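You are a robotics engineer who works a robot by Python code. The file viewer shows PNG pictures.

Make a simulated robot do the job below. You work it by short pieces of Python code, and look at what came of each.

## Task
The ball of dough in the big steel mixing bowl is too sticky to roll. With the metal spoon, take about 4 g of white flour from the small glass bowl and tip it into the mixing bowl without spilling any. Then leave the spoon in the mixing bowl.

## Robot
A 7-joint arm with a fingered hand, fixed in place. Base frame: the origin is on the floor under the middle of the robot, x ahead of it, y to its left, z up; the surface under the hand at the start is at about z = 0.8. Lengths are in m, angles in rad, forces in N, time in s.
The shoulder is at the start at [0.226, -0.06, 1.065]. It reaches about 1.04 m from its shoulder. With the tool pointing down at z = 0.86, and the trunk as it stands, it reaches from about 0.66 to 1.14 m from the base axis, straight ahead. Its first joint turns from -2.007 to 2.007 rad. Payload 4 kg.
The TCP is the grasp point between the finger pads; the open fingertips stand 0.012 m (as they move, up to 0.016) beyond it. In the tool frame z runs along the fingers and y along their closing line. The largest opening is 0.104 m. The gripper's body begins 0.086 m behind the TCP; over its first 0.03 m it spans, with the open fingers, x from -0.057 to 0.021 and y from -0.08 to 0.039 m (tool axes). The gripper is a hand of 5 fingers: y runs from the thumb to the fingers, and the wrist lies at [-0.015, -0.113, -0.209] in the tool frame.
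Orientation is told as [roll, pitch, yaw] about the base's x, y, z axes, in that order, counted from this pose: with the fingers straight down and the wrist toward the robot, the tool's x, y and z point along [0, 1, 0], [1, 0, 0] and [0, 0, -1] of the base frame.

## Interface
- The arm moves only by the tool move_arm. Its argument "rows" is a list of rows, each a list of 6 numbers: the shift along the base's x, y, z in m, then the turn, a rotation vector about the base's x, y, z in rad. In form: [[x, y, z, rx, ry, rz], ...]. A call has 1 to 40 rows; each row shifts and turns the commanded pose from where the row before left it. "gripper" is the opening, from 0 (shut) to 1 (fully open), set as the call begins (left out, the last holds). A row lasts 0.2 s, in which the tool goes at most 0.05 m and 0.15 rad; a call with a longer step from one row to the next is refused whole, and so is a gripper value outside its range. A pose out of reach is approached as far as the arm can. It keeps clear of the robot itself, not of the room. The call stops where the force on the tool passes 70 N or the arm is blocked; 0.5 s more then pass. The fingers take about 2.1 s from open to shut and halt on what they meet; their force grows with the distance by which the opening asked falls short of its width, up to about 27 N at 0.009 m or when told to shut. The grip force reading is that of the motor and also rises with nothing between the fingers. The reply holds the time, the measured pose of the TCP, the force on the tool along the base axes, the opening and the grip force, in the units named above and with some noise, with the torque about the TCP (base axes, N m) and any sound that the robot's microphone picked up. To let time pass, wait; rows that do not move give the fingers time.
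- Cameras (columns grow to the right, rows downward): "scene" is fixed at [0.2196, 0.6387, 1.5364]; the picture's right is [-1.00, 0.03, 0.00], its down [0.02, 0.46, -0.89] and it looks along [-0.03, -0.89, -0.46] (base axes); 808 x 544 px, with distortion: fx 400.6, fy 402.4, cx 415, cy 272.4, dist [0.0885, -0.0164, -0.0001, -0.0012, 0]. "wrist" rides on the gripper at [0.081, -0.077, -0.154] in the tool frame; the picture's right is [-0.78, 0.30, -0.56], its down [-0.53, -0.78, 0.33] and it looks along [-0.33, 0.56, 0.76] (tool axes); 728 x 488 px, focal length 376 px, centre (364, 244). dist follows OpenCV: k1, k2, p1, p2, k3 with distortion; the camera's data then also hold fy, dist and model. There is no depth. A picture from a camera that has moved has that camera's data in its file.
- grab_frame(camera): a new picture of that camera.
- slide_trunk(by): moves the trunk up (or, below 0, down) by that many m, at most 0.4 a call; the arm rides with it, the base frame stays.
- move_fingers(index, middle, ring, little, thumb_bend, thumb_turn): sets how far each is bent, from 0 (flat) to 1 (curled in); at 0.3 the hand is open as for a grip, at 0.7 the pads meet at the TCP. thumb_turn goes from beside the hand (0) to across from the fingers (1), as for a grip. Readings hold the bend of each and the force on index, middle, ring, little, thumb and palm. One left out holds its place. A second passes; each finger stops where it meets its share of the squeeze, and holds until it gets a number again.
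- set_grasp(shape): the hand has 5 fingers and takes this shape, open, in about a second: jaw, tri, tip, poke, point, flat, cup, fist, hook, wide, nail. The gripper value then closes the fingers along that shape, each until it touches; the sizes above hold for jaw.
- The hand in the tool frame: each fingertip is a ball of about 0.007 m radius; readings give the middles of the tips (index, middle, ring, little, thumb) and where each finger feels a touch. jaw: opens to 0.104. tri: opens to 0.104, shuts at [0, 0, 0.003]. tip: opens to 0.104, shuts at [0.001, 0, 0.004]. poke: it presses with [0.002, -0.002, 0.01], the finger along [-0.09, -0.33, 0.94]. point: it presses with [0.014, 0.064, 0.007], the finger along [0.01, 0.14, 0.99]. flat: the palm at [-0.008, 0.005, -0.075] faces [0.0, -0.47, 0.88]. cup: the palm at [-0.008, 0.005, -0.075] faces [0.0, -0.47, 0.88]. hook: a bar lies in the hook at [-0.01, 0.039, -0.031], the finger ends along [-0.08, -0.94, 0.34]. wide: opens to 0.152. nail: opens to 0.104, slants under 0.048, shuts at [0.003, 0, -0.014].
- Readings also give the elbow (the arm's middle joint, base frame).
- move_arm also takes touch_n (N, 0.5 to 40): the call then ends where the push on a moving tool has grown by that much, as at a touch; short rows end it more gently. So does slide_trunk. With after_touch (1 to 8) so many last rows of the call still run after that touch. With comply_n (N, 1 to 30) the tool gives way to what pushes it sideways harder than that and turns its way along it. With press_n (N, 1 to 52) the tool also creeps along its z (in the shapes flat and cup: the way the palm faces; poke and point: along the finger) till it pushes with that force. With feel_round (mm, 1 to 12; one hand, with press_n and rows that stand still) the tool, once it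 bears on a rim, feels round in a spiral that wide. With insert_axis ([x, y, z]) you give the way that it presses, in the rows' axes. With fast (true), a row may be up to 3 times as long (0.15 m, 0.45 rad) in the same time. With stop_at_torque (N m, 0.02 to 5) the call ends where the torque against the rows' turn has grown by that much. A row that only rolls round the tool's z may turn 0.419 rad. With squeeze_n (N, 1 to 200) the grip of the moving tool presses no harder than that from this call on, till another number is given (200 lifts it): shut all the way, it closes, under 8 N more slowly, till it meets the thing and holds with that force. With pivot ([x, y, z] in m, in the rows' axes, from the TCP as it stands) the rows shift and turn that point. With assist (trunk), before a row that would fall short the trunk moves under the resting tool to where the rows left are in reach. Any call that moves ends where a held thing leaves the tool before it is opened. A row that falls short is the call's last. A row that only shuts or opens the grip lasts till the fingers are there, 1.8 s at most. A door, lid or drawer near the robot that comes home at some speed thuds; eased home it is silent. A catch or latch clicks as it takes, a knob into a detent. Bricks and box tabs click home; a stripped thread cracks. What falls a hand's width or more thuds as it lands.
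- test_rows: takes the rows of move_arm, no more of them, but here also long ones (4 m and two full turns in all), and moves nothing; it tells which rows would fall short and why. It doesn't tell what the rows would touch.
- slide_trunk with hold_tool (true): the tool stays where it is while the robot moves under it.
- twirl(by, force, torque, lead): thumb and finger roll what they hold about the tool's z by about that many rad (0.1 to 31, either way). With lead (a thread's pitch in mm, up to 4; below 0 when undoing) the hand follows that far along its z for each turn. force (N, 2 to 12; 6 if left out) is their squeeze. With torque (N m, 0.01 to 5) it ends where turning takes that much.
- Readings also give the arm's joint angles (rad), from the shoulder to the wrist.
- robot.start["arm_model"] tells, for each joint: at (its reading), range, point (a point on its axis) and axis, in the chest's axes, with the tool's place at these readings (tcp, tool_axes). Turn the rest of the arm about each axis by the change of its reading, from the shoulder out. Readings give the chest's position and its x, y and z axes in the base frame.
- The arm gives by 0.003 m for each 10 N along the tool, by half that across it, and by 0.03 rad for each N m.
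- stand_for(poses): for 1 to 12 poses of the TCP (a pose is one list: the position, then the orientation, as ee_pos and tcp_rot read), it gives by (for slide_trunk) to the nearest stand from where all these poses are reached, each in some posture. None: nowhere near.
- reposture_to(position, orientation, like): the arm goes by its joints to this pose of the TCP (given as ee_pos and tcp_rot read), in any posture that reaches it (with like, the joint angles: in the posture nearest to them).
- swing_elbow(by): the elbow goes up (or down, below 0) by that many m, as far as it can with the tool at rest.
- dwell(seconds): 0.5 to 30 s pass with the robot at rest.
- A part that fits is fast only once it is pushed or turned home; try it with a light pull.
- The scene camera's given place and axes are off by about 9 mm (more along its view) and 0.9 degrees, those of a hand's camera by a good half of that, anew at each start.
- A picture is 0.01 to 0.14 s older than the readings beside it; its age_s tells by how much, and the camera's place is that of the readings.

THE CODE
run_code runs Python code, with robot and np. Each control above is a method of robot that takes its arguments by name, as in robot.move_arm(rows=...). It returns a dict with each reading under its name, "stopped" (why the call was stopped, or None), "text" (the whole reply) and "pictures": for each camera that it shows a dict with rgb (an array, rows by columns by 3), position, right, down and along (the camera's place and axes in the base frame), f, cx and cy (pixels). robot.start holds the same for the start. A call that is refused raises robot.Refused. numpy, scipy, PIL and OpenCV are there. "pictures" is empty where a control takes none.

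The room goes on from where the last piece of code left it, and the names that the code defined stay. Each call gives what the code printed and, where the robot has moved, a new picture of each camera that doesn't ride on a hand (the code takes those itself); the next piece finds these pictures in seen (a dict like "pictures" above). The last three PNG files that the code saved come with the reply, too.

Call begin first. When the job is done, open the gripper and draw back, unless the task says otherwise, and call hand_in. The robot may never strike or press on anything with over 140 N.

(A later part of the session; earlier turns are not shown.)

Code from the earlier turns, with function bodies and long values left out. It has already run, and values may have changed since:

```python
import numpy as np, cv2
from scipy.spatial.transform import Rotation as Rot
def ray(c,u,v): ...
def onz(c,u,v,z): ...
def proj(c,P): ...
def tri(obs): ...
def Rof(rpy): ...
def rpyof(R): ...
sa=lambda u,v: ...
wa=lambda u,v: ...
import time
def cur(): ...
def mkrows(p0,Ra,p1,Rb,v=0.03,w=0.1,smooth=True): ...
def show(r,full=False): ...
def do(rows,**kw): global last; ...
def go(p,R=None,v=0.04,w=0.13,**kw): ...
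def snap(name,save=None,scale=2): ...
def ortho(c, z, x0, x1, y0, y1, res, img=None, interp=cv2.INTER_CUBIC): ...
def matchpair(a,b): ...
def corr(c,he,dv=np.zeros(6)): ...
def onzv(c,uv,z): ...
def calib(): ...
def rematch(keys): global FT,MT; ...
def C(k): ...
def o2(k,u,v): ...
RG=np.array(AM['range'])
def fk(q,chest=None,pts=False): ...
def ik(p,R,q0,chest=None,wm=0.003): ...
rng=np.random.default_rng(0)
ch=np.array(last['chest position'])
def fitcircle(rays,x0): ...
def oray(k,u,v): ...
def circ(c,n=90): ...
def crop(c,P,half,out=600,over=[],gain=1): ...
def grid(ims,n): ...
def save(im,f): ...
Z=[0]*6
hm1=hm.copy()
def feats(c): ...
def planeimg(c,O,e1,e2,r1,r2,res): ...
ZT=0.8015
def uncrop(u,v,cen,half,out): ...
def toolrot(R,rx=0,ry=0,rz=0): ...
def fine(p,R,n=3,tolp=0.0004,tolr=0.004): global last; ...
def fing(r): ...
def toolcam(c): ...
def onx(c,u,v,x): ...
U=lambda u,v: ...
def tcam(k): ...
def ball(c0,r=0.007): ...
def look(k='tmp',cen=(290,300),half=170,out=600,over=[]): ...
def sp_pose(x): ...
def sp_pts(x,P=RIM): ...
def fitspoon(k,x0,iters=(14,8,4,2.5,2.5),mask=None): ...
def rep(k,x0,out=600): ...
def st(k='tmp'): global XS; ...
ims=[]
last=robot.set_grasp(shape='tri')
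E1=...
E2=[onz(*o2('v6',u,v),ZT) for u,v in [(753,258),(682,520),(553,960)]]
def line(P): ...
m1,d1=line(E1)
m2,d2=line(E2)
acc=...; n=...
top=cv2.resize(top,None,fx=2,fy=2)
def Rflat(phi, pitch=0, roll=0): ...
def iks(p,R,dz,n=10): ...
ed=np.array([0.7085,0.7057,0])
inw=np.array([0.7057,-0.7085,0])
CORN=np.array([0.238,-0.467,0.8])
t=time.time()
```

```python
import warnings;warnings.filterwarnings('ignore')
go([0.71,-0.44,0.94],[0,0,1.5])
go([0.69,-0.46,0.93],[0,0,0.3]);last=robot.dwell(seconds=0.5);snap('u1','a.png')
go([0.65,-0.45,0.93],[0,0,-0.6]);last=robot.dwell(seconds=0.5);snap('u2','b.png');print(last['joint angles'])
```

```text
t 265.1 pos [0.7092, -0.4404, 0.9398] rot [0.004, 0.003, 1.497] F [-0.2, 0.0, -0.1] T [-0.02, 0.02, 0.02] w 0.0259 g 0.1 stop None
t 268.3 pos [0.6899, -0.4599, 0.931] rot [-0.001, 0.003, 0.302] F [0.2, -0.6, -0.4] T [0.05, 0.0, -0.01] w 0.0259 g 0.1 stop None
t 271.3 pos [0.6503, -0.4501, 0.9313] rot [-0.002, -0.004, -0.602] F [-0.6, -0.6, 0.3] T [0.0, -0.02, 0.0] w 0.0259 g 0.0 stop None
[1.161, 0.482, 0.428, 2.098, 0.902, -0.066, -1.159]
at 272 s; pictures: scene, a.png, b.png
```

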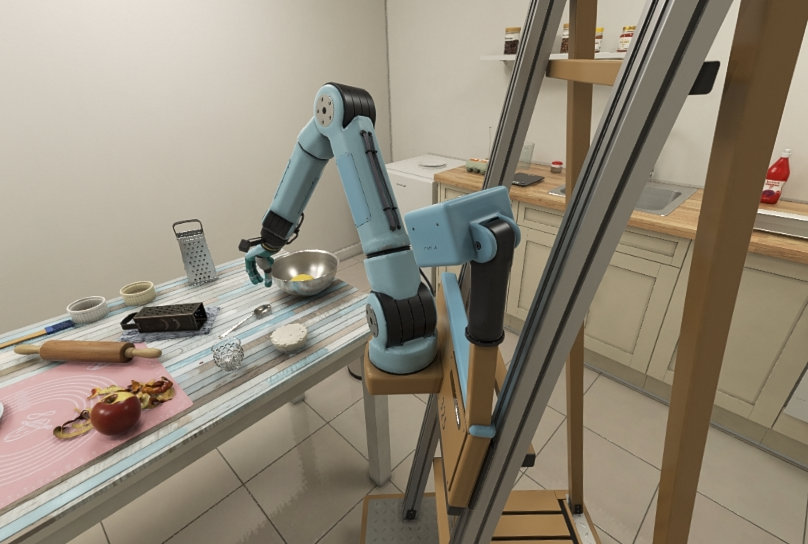

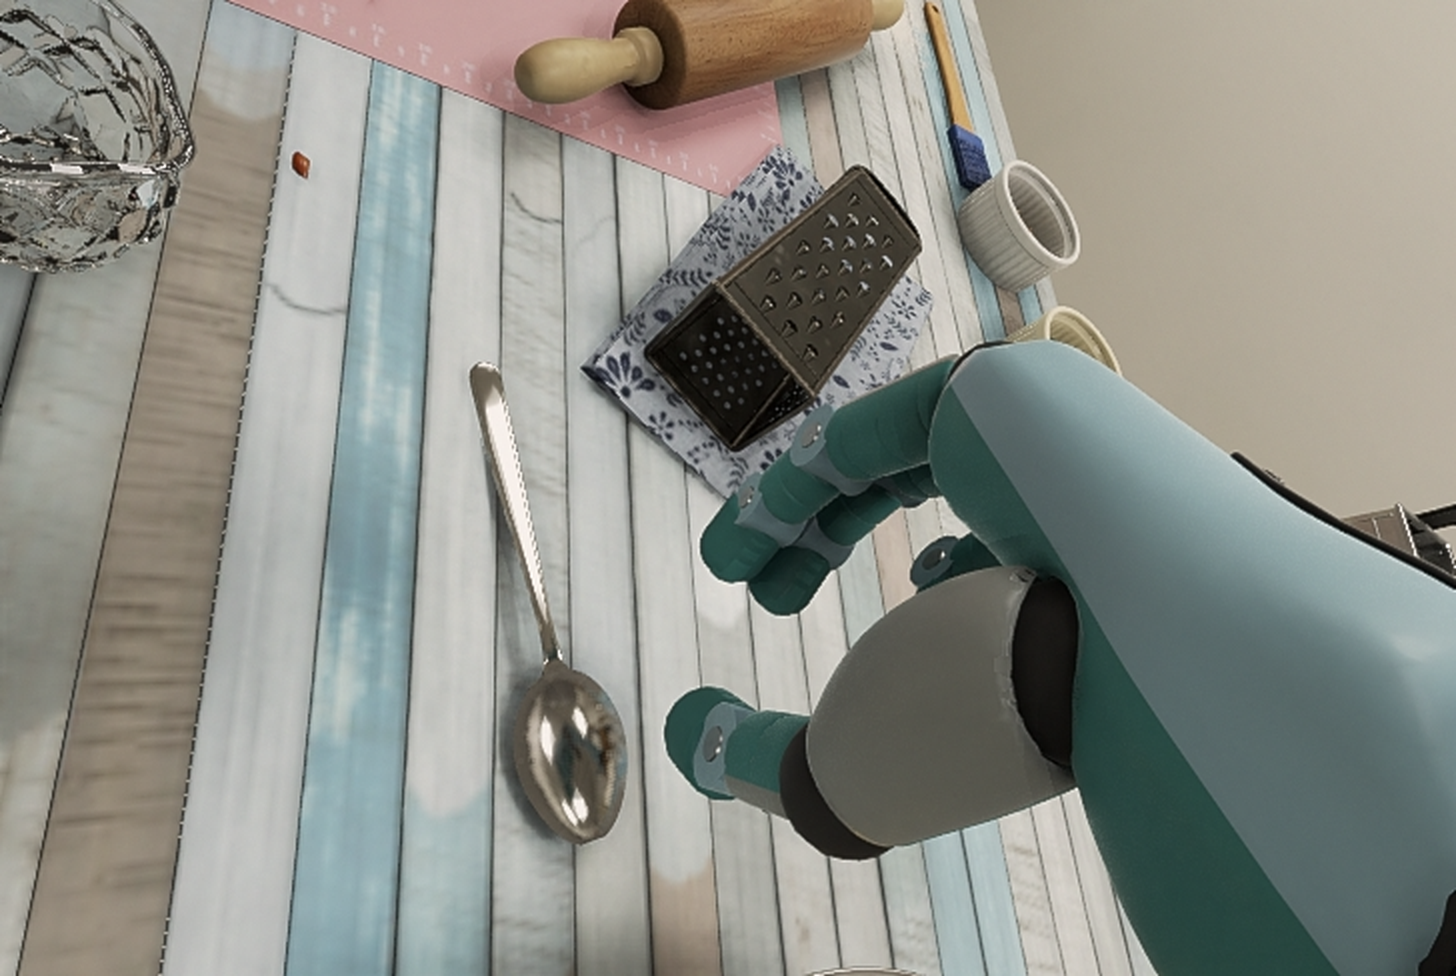

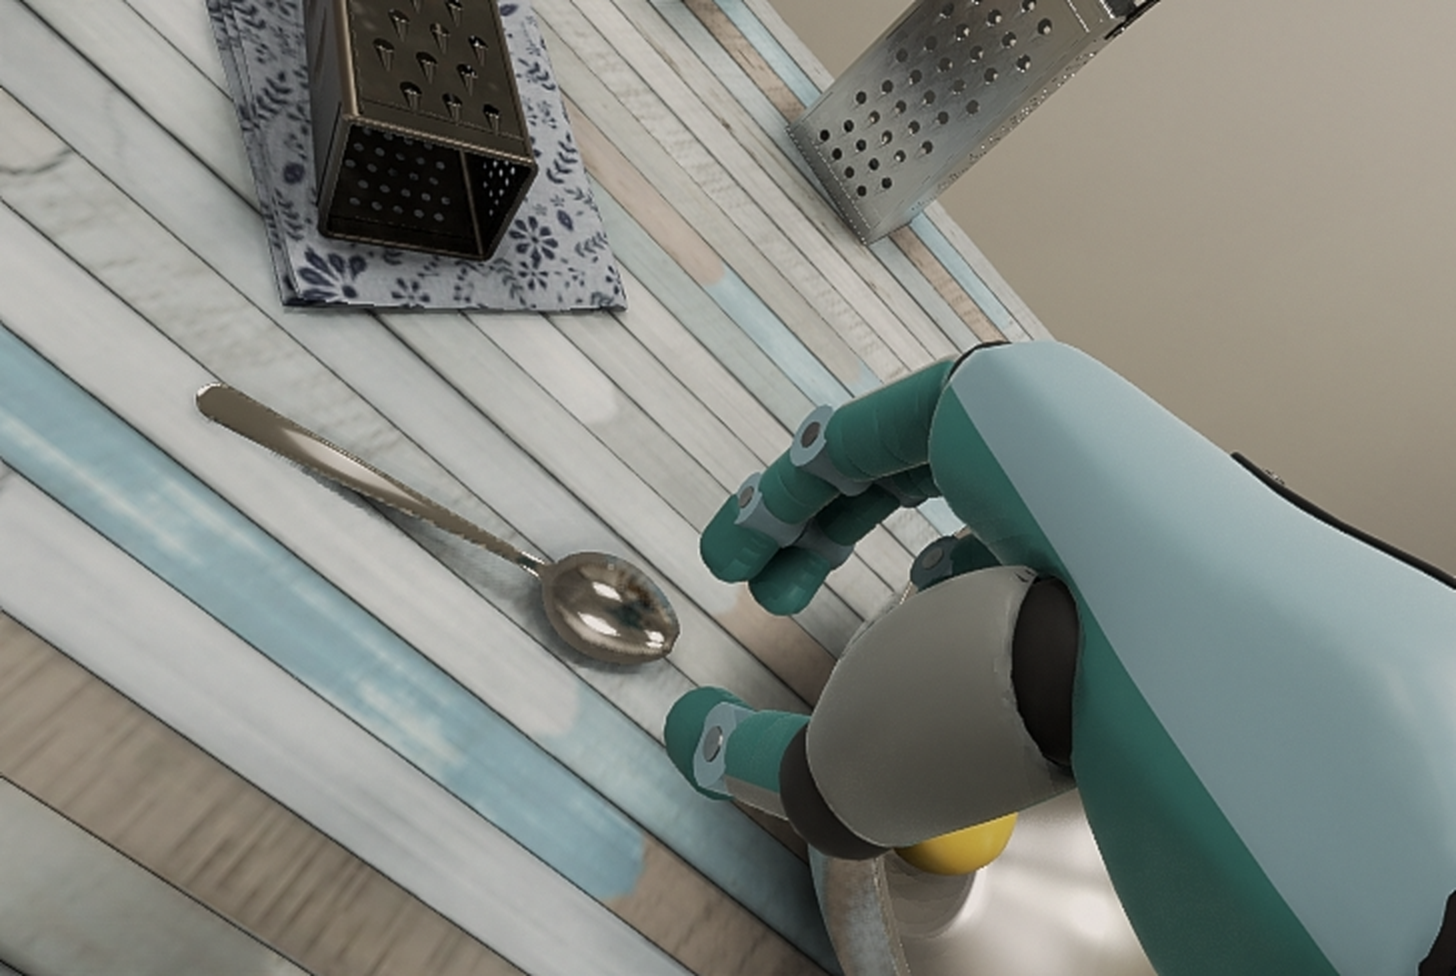

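```python
tA=[onz(*o2('u1',593,842),0.8138),onz(*o2('u2',675,643),0.8138)];nA=[onz(*o2('u1',556,667),0.8182),onz(*o2('u2',545,572),0.8182)];hA=[onz(*o2('u1',484,362),0.8044),onz(*o2('u2',196,394),0.8044)]
print(tA,nA,hA)
ta=np.mean(tA,0);ha=np.mean(hA,0);ax=ta-ha;ax[2]=0;print(np.linalg.norm(ax));ax/=np.linalg.norm(ax);lat=np.cross([0,0,1],ax);O=ta*[1,1,0]
PHI=np.degrees(np.arctan2(ax[1],ax[0]));print(PHI,[(q-O)@lat for q in nA])
last=robot.slide_trunk(by=0.15,hold_tool=True);show(last,True)
def Rdrag(phi): return toolrot(Rof([0,0,np.radians(phi+90)]),ry=-np.radians(12.5))
def Pdrag(G,phi): return np.array([G[0],G[1],0.8150+0.0035*0.976])-Rdrag(phi)@np.array([0,0,0.0035])*[1,1,0]-[0,0,0.0035*0.976]
G0=O-0.102*ax
GE=CORN+0.13*ed+0.002*inw
WP=[(G0,PHI),((0.66,-0.425),-180),((0.42,-0.43),-180),((0.37,-0.41),-110),(GE+0.05*inw,-45),(GE,-45)]
p0,Ra=cur();rows=[]
for G,phi in WP:
    p1=Pdrag(G,phi);Rb=Rdrag(phi);print(p1,phi)
    rows+=mkrows(p0,Ra,p1,Rb,0.1,0.3,False);p0,Ra=p1,Rb
print(len(rows),robot.test_rows(rows=[list(map(float,r)) for r in rows])['text'])
```

```text
[array([ 0.6636, -0.5028,  0.8138]), array([ 0.663 , -0.5038,  0.8138])] [array([ 0.6956, -0.451 ,  0.8182]), array([ 0.695 , -0.4507,  0.8182])] [array([ 0.7679, -0.346 ,  0.8044]), array([ 0.7653, -0.3451,  0.8044])]
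0.1885845939722914
-123.21307757717335 [np.float64(-0.0016734721316787166), np.float64(-0.002303553574536985)]
time: 274.6
ee_pos: [0.6502, -0.4504, 0.9288]
tcp_rot: [-0.003, -0.002, -0.602]
contact_force: [0.4, 0.4, 0.3]
wrist_torque: [0.03, 0.02, -0.02]
grip_width: 0.0259
grasp_force: 0.0
shape: tri
bend: [0.6, 0.6, 0.95, 0.96, 0.6, 1.0]
finger forces: [0.1, 0.0, 0.0, 0.0, 0.0, 0.1]
fingertips: [[0.0073, 0.0201, 0.0041], [-0.0097, 0.02, 0.004], [-0.0246, -0.0072, -0.0557], [-0.0364, -0.0082, -0.0621], [-0.0005, -0.0205, 0.0026]]
joint angles: [1.279, 0.916, 0.644, 2.039, 0.641, -0.433, -1.093]
elbow: [0.3232, -0.3936, 1.4442]
trunk travel left (down, up): [-0.749, 0.161]
chest position: [0.1999, -0.001, 1.2119]
chest axes: [[1.0, 0.0, -0.0007], [0.0, 1.0, 0.0011], [0.0007, -0.0011, 1.0]]
[ 0.7196 -0.4173  0.815 ] -123.21307757717335
[ 0.6608 -0.425   0.815 ] -180
[ 0.4208 -0.43    0.815 ] -180
[ 0.3703 -0.4093  0.815 ] -110
[ 0.3663 -0.4116  0.815 ] -45
[ 0.331  -0.3761  0.815 ] -45
19 every row is in reach
fingertips at the last pose, as now bent (base frame): [[0.34, -0.357, 0.811], [0.352, -0.369, 0.815], [0.335, -0.39, 0.876], [0.341, -0.398, 0.885], [0.317, -0.391, 0.814]]
at 275 s; pictures: scene
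```

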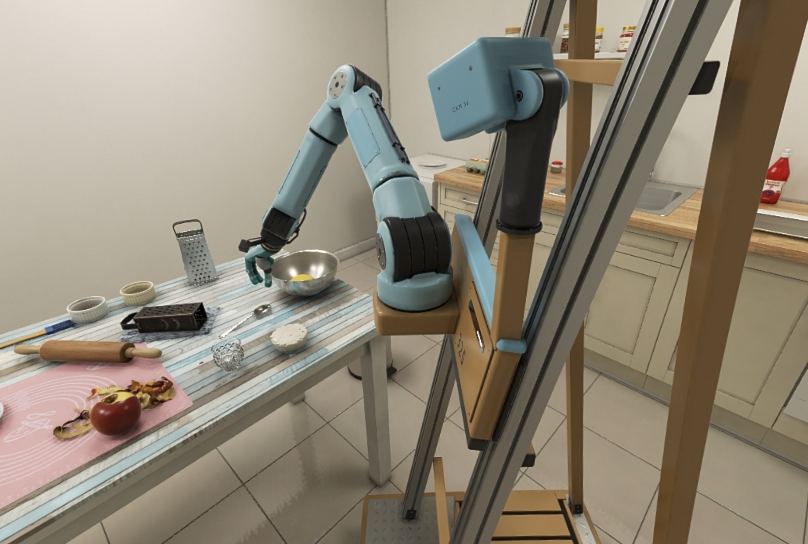

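```python
G0=O-0.102*ax-0.0012*lat
P1=Pdrag(G0,PHI);R1=Rdrag(PHI)
go(P1+[0,0,0.03],R1,v=0.03)
go(P1+[0,0,0.002],R1,v=0.006,touch_n=3)
fine(P1,R1)
ims=[]
do([Z]*4,gripper=0.12);fing(last);ims.append(look('tmp',(300,300),170,750))
do([Z]*6,gripper=0.055,squeeze_n=3);fing(last);last=robot.dwell(seconds=2);fing(last);print(last['mean force'],last['ee_pos'])
ims.append(look('tmp',(300,300),170,750));save(grid(ims,2),'a.png')
```

```text
t 276.4 pos [0.719, -0.4169, 0.8475] rot [-0.216, -0.002, -0.582] F [0.3, 0.0, -0.6] T [0.02, 0.0, 0.02] w 0.0259 g 0.0 stop None
t 278.4 pos [0.7186, -0.4164, 0.8177] rot [-0.22, 0.006, -0.58] F [0.7, 0.3, 0.7] T [0.0, -0.02, -0.02] w 0.0259 g 0.1 stop None
t 282.9 pos [0.7178, -0.4155, 0.8141] rot [-0.22, -0.003, -0.582] F [-0.9, 0.4, 0.2] T [-0.01, -0.01, 0.01] w 0.0269 g 0.1 stop None
0.0112 0.0 bend [0.65, 0.66, 0.95, 0.96, 0.67, 1.0] ff [0.5, 0.1, 0.0, 0.0, 0.0, 0.1] 
  tips [[0.0092, 0.013, 0.0045], [-0.0097, 0.013, 0.0045], [0.0, -0.0146, 0.0027]] 
  touch [[0.0133, 0.0135, 0.0121], None, None, None, None]
0.0081 2.8 bend [0.67, 0.68, 0.98, 0.99, 0.68, 1.0] ff [1.4, 0.8, 0.0, 0.0, 1.9, 0.0] 
  tips [[0.0091, 0.011, 0.0037], [-0.0087, 0.0105, 0.0028], [0.0007, -0.0091, 0.002]] 
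  touch [[0.0095, 0.0071, 0.0037], [-0.0086, 0.0042, 0.0027], None, None, [0.0006, -0.0012, 0.0026]]
0.0081 2.7 bend [0.67, 0.68, 0.98, 0.99, 0.68, 1.0] ff [1.4, 0.8, 0.1, 0.0, 2.1, 0.1] 
  tips [[0.0091, 0.011, 0.0037], [-0.0087, 0.0105, 0.0028], [0.0007, -0.0091, 0.002]] 
  touch [[0.01, 0.0074, 0.004], [-0.0074, 0.0046, 0.0031], None, None, [0.0002, -0.002, 0.0033]]
[-0.11, -0.09, 0.2] [0.7177, -0.4156, 0.8141]
at 289 s; pictures: scene, a.png
```

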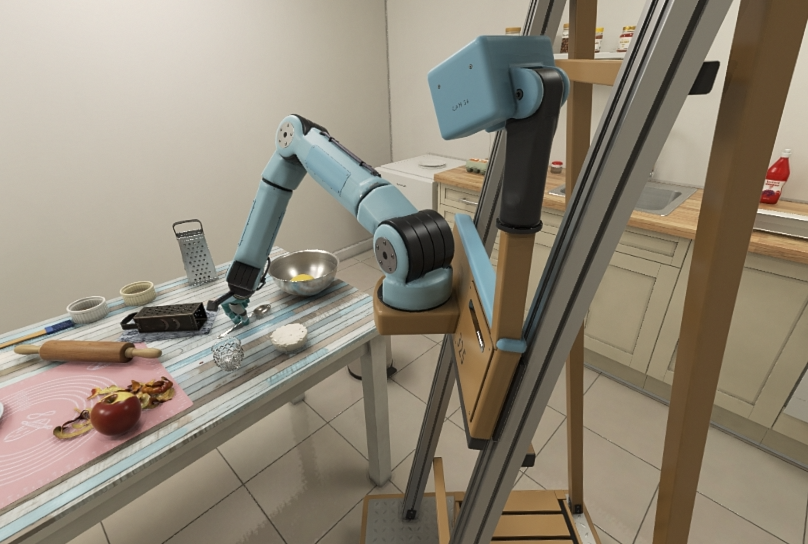

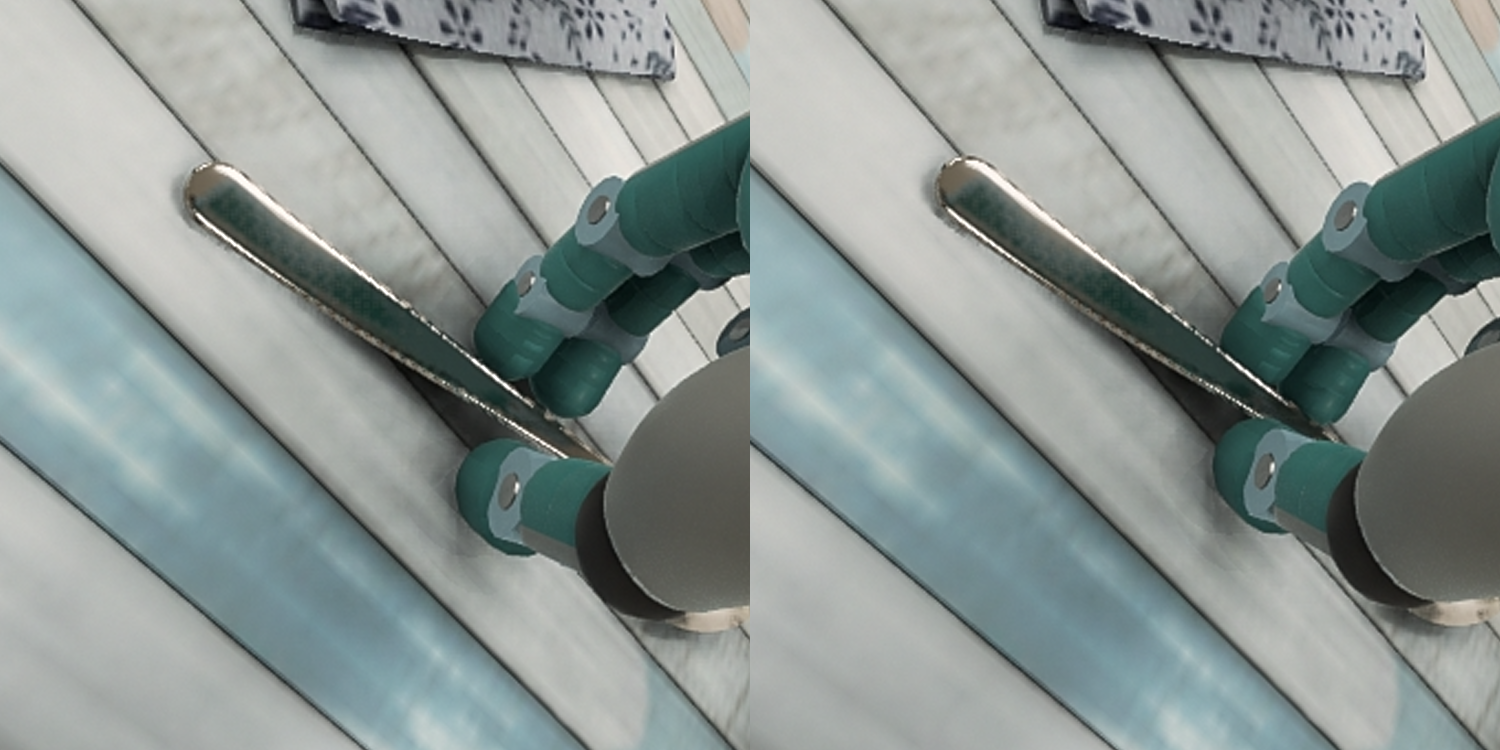

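```python
do([Z]*5,gripper=0,squeeze_n=4);fing(last)
def Rdrag(phi): return toolrot(Rof([0,0,np.radians(phi+90)]),ry=-np.radians(10.3))
def Pdrag(G,phi): return np.array([G[0],G[1],0.8172])
def held(): return last['finger forces'][4]>0.8 and not last['stopped']
p,R=cur();go(Pdrag(p,PHI),Rdrag(PHI),v=0.001,w=0.01);fing(last)
ims=[look('tmp',(300,300),200,750)]
if held(): go(Pdrag((0.69,-0.42),-150),Rdrag(-150),v=0.008,w=0.05);fing(last);ims.append(look('tmp',(300,300),200,750))
if held(): go(Pdrag((0.665,-0.425),-180),Rdrag(-180),v=0.008,w=0.05);fing(last);ims.append(look('tmp',(300,300),200,750))
save(grid(ims,2),'a.png');print(last['joint angles'])
```

```text
0.007 4.4 bend [0.67, 0.68, 1.0, 1.0, 0.68, 1.0] ff [2.7, 1.4, 0.0, 0.0, 3.3, 0.1] 
  tips [[0.0091, 0.011, 0.0037], [-0.0079, 0.0103, 0.0033], [0.0, -0.0083, 0.0019]] 
  touch [[0.0105, 0.0076, 0.0051], [-0.0074, 0.0049, 0.0027], None, None, [0.0, -0.0025, 0.0024]]
t 291.3 pos [0.7195, -0.4166, 0.8173] rot [-0.182, 0.004, -0.58] F [0.8, 0.8, -1.2] T [-0.05, 0.03, 0.01] w 0.0062 g 2.5 stop None
0.0062 2.5 bend [0.67, 0.67, 0.99, 1.0, 0.68, 1.0] ff [1.4, 1.2, 0.0, 0.0, 2.8, 0.0] 
  tips [[0.0091, 0.011, 0.0037], [-0.008, 0.0115, 0.0034], [-0.0008, -0.0085, 0.0037]] 
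  touch [[0.0086, 0.0063, 0.0021], [-0.0083, 0.005, 0.0024], None, None, [0.0011, -0.0025, 0.0027]]
t 294.6 pos [0.69, -0.4195, 0.8172] rot [-0.18, 0.004, -1.045] F [-0.9, 0.1, 0.5] T [0.0, 0.03, -0.02] w 0.0056 g 3.2 stop None
0.0056 3.2 bend [0.69, 0.69, 0.99, 1.0, 0.73, 1.0] ff [0.1, 0.4, 0.0, 0.0, 0.4, 0.1] 
  tips [[0.0078, 0.0091, 0.005], [-0.0077, 0.0091, 0.0028], [0.0007, -0.0064, 0.0021]] 
  touch [None, [-0.0101, 0.0083, -0.0042], None, None, None]
[0.925, 1.171, 0.538, 1.841, 1.025, -0.899, -0.97]
at 295 s; pictures: scene, a.png
```

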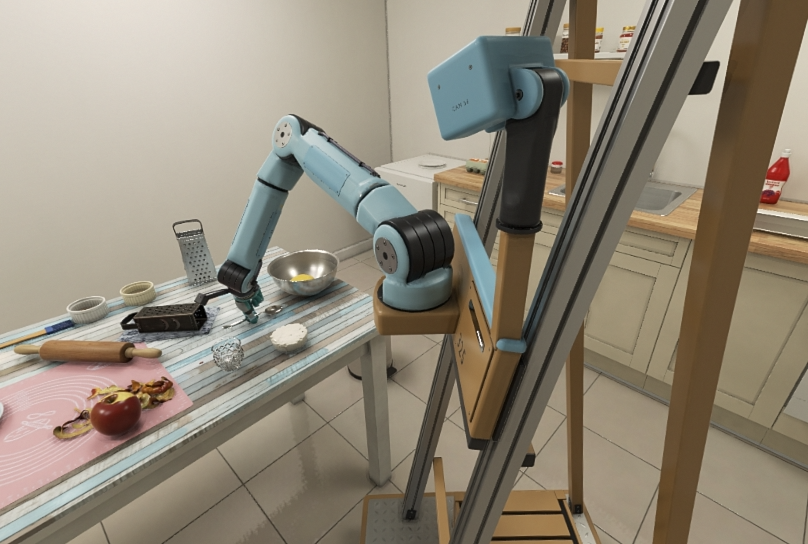

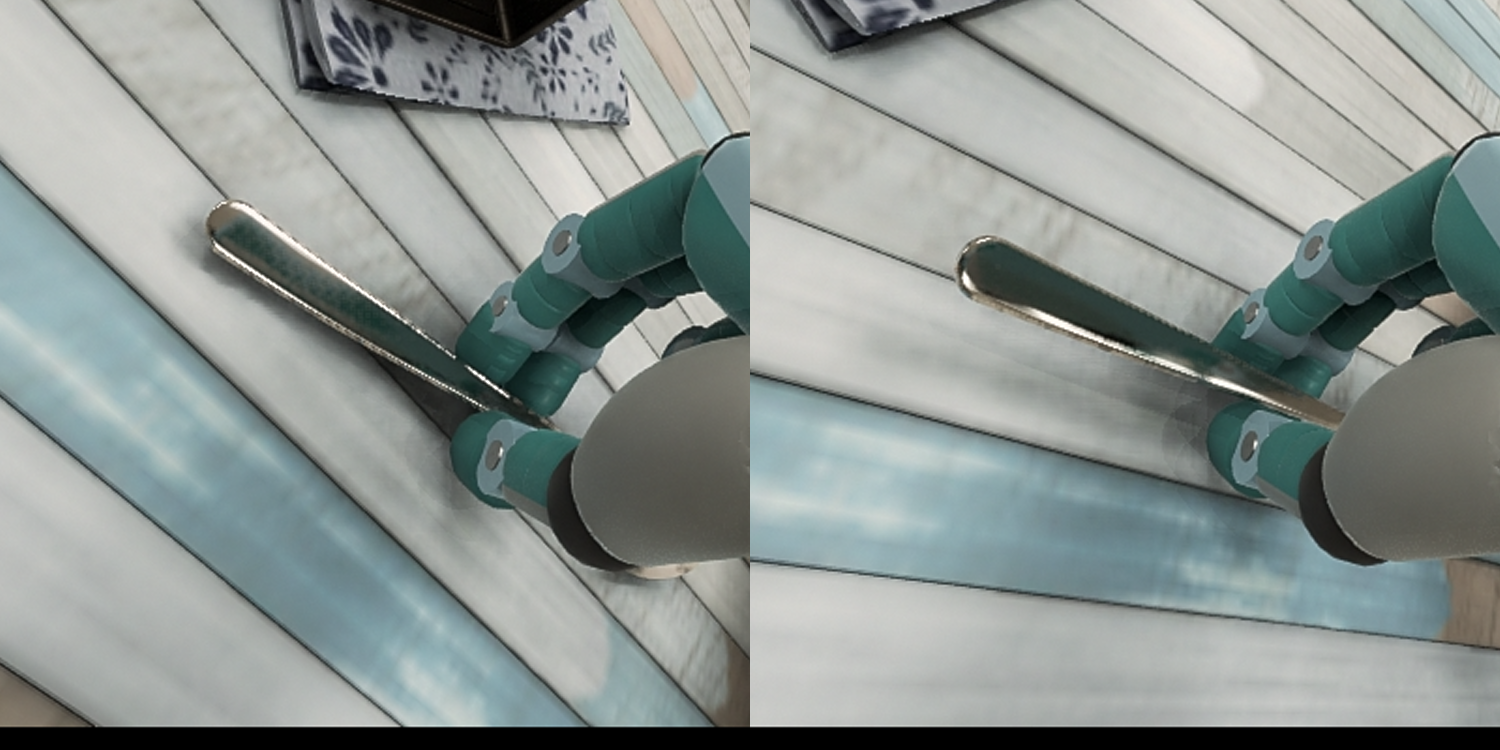

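```python
ims=[]
go(Pdrag((0.665,-0.425),-175),Rdrag(-175),v=0.008,w=0.05);fing(last);ims.append(look('tmp',(300,300),200,750))
go(Pdrag((0.62,-0.428),-178),Rdrag(-178),v=0.008,w=0.05);fing(last);ims.append(look('tmp',(300,300),200,750))
def scn(P,half=50,out=750):
    c=robot.grab_frame(camera='scene')['pictures']['scene'];return crop(c,np.array(P),half,out)
ims.append(scn(cur()[0]+[-0.03,0,0],60))
save(grid(ims,2),'a.png');print(last['joint angles'])
```

```text
t 297.8 pos [0.6647, -0.4253, 0.8172] rot [-0.182, 0.0, -1.48] F [-0.6, -0.1, 0.1] T [0.0, 0.02, 0.01] w 0.0056 g 3.1 stop None
0.0056 3.1 bend [0.69, 0.69, 0.99, 1.0, 0.73, 1.0] ff [0.1, 0.4, 0.0, 0.1, 0.1, 0.0] 
  tips [[0.0078, 0.0091, 0.005], [-0.0077, 0.0091, 0.0028], [0.0007, -0.0064, 0.0021]] 
  touch [None, [-0.0102, 0.0088, -0.0039], None, None, None]
t 299.9 pos [0.6197, -0.4257, 0.8167] rot [-0.177, -0.004, -1.54] F [0.1, -0.2, 0.5] T [0.02, -0.03, 0.01] w 0.0056 g 2.7 stop None
0.0056 2.7 bend [0.69, 0.69, 0.99, 1.0, 0.73, 1.0] ff [0.1, 0.2, 0.1, 0.0, 0.1, 0.0] 
  tips [[0.0078, 0.0091, 0.005], [-0.0077, 0.0091, 0.0028], [0.0007, -0.0064, 0.0021]] 
  touch None
[0.962, 1.182, 0.555, 1.869, 1.285, -1.084, -0.724]
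at 300 s; pictures: scene, a.png
```

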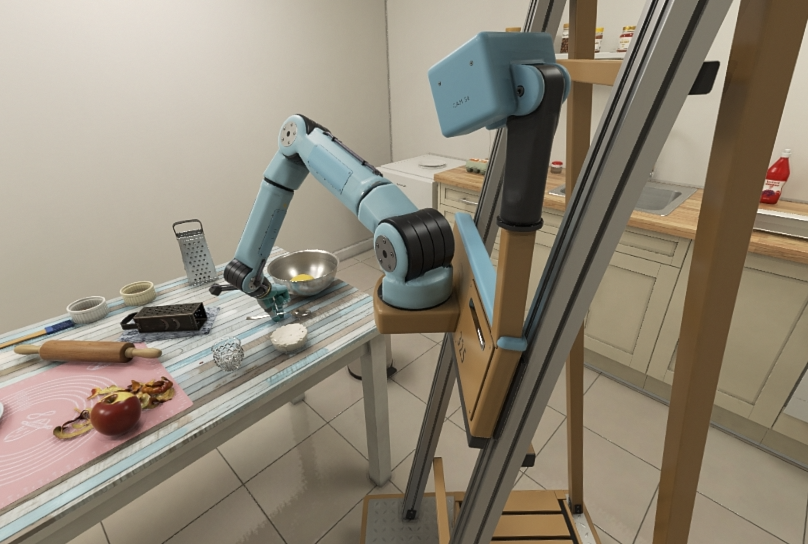

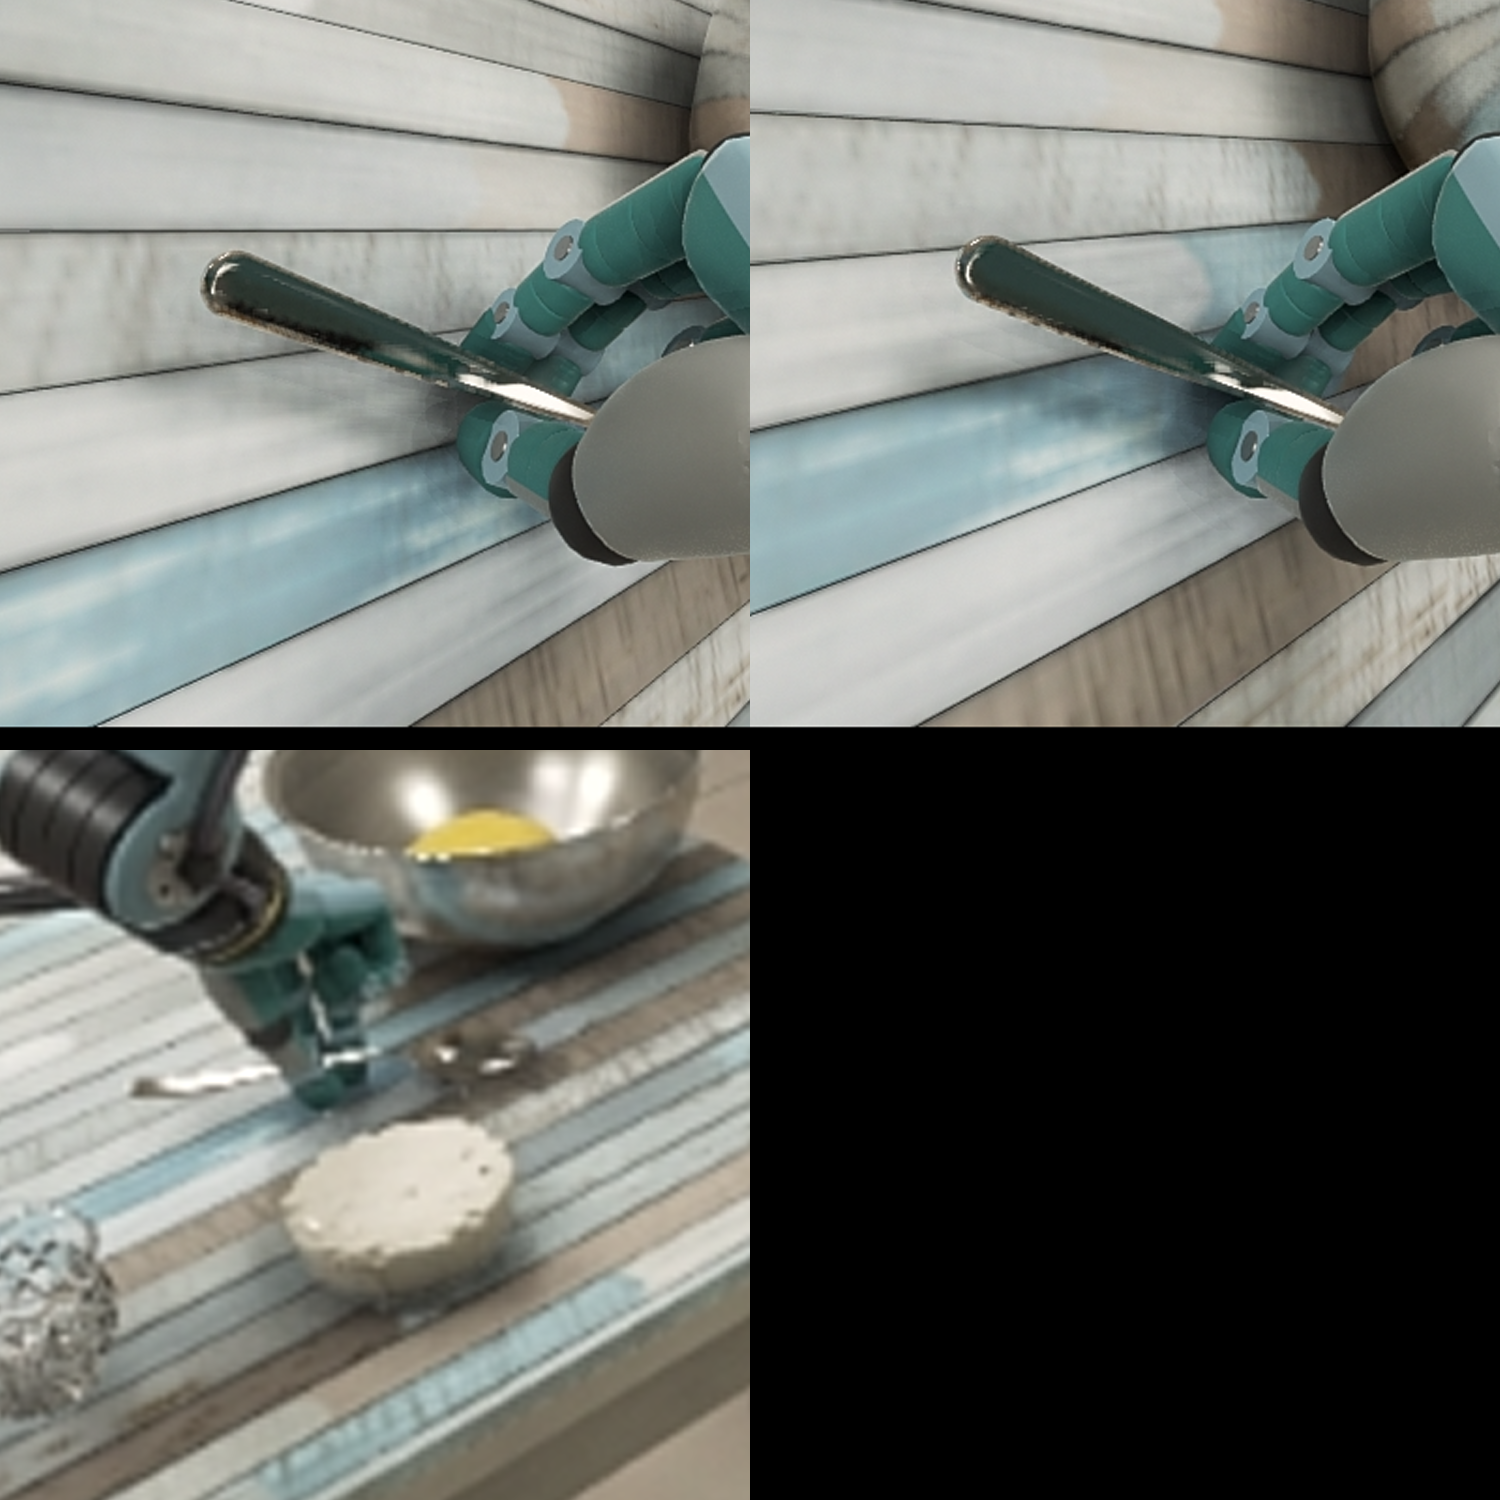

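```python
ims=[]
go(Pdrag((0.57,-0.436),-180),Rdrag(-180),v=0.006,w=0.05,touch_n=3);fing(last);ims.append(look('tmp',(300,300),200,750));ims.append(scn(cur()[0]+[-0.03,0,0],60))
if not last['stopped']:
    go(Pdrag((0.49,-0.434),-180),Rdrag(-180),v=0.006,w=0.05,touch_n=3);fing(last);ims.append(look('tmp',(300,300),200,750));ims.append(scn(cur()[0]+[-0.03,0,0],60))
save(grid(ims,2),'a.png');print(last['joint angles'])
```

```text
t 302.9 pos [0.5708, -0.4372, 0.8176] rot [-0.178, 0.002, -1.566] F [0.3, -0.6, -1.0] T [0.02, -0.01, 0.04] w 0.0056 g 2.6 stop None
0.0056 2.6 bend [0.69, 0.69, 0.99, 1.0, 0.73, 1.0] ff [0.0, 0.1, 0.1, 0.1, 0.0, 0.1] 
  tips [[0.0078, 0.0091, 0.005], [-0.0077, 0.0091, 0.0028], [0.0007, -0.0064, 0.0021]] 
  touch None
t 307.4 pos [0.4904, -0.4347, 0.8183] rot [-0.18, 0.004, -1.574] F [0.8, 0.0, 0.3] T [0.0, -0.03, 0.0] w 0.0056 g 3.1 stop None
0.0056 3.1 bend [0.69, 0.69, 0.99, 1.0, 0.73, 1.0] ff [0.1, 0.2, 0.1, 0.1, 0.1, 0.0] 
  tips [[0.0078, 0.0091, 0.005], [-0.0077, 0.0091, 0.0028], [0.0007, -0.0064, 0.0021]] 
  touch None
[1.126, 1.107, 0.475, 2.164, 1.068, -1.061, -0.51]
at 307 s; pictures: scene, a.png
```

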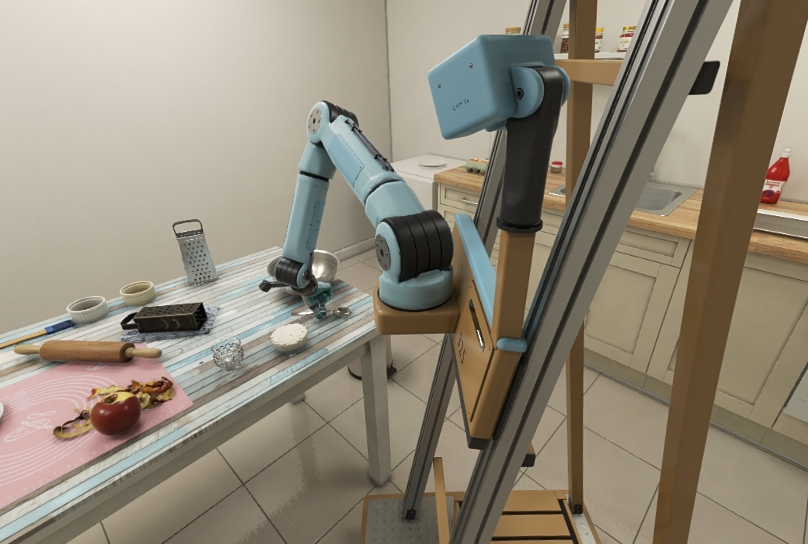

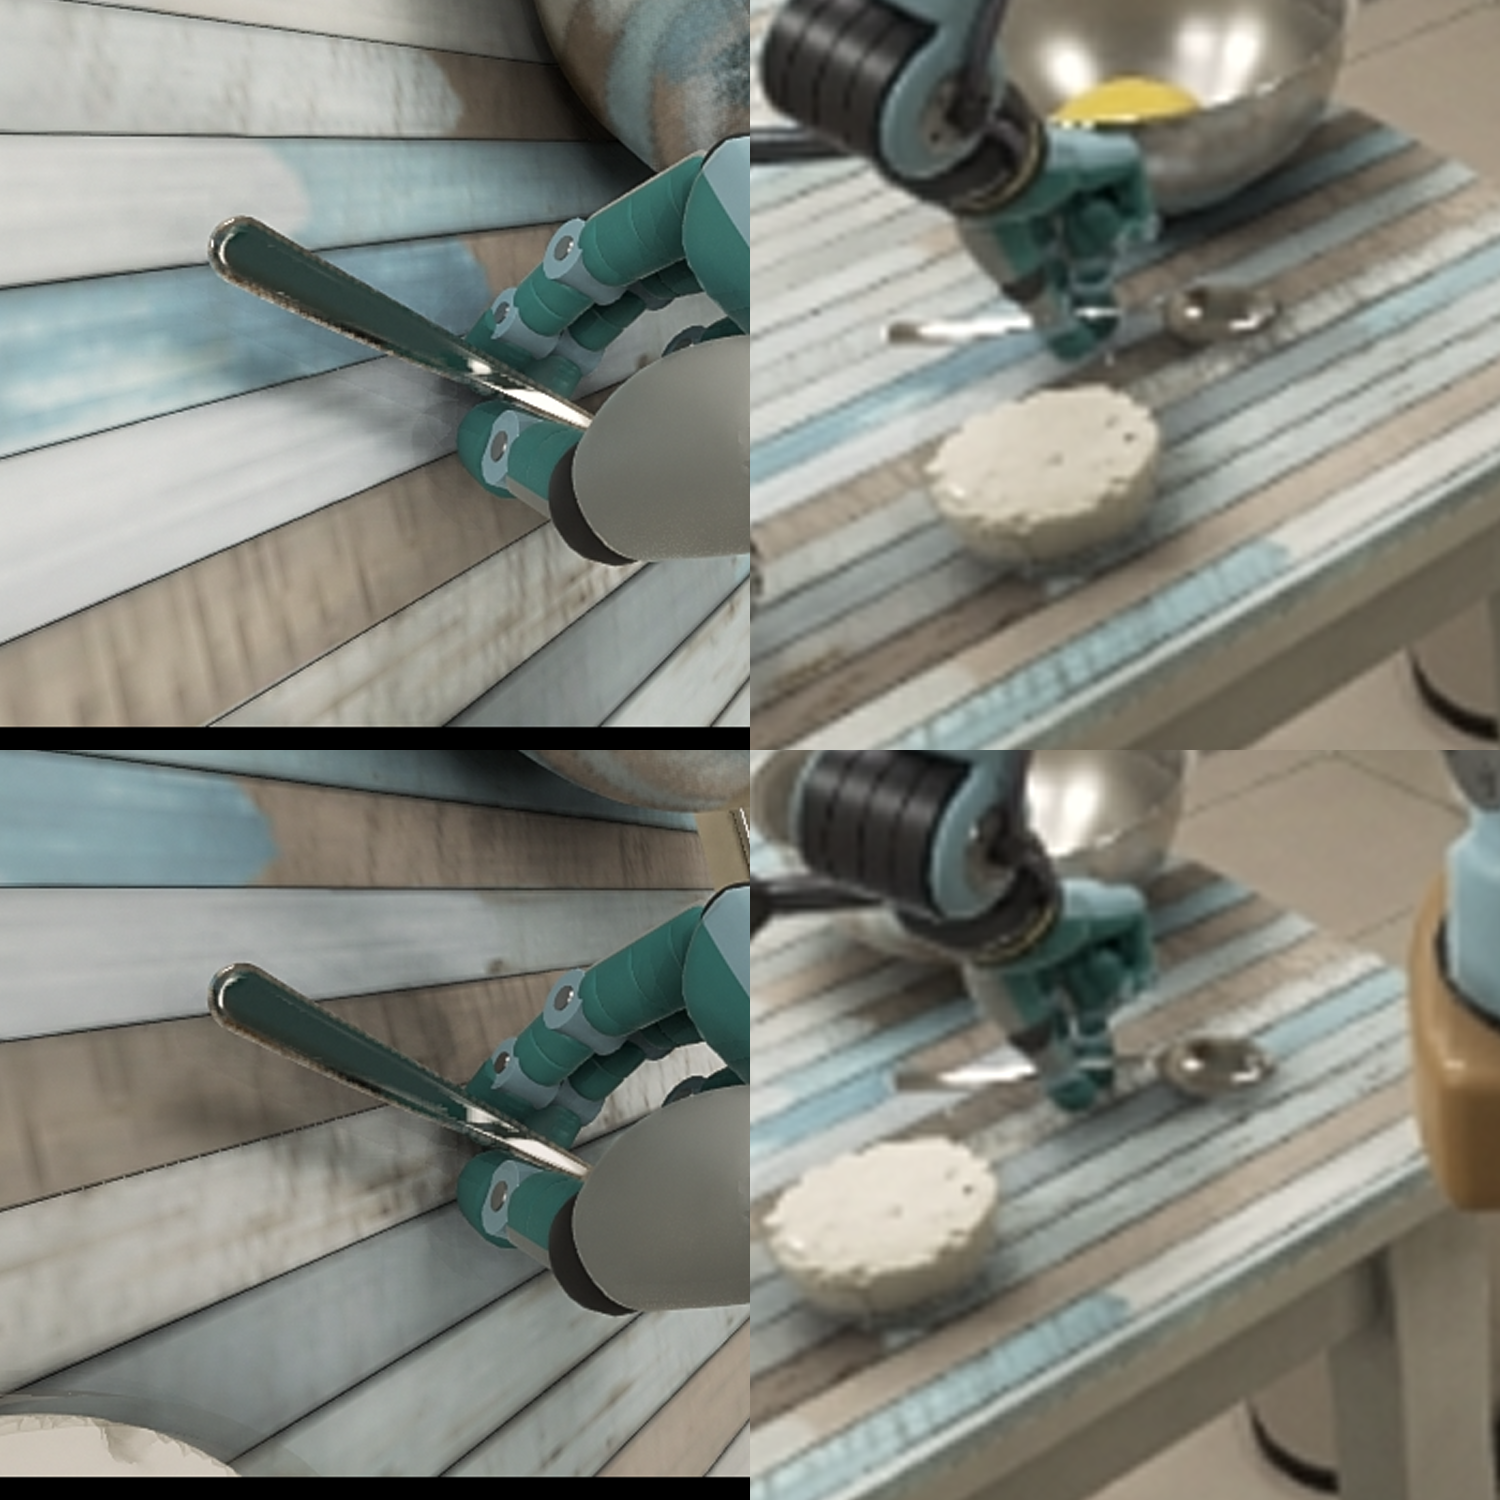

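```python
ims=[]
PV=np.array([0.374,-0.459])
def Gof(phi): a=np.radians(phi);return PV-0.072*np.array([np.cos(a),np.sin(a)])
go(Pdrag(Gof(-174),-174),Rdrag(-174),v=0.006,w=0.05,touch_n=3);ims.append(look('tmp',(300,300),200,750))
def swing(a,b):
    p0,Ra=cur();rows=[];n=int(abs(b-a)/2.0)
    for t in np.linspace(0,1,n+1)[1:]:
        phi=a+(b-a)*t;p1=Pdrag(Gof(phi),phi);Rb=Rdrag(phi);rows+=mkrows(p0,Ra,p1,Rb,0.05,0.15,False);p0,Ra=p1,Rb
    do(rows,touch_n=3);show(last)
swing(-174,-135);ims.append(look('tmp',(300,300),200,750));ims.append(scn(cur()[0],60))
if not last['stopped']: swing(-135,-95);snap('w1','b.png');ims.append(scn(cur()[0],60))
save(grid(ims,2),'a.png');print(last['joint angles'])
```

```text
t 310.6 pos [0.4451, -0.4519, 0.8163] rot [-0.175, -0.002, -1.47] F [-0.9, 1.2, 0.0] T [0.05, 0.02, 0.01] w 0.0001 g 4.6 stop None
t 315.0 pos [0.4232, -0.4078, 0.8191] rot [-0.183, -0.004, -0.782] F [-0.5, 0.3, 0.5] T [-0.04, -0.01, -0.02] w 0.0 g 4.2 stop None
t 319.5 pos [0.3805, -0.3876, 0.8163] rot [-0.182, 0.004, -0.086] F [0.0, 0.1, -0.1] T [-0.02, 0.01, -0.03] w 0.0 g 4.0 stop None
[1.518, 1.056, 0.178, 2.429, -0.661, -0.763, -0.846]
at 320 s; pictures: scene, b.png, a.png
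```

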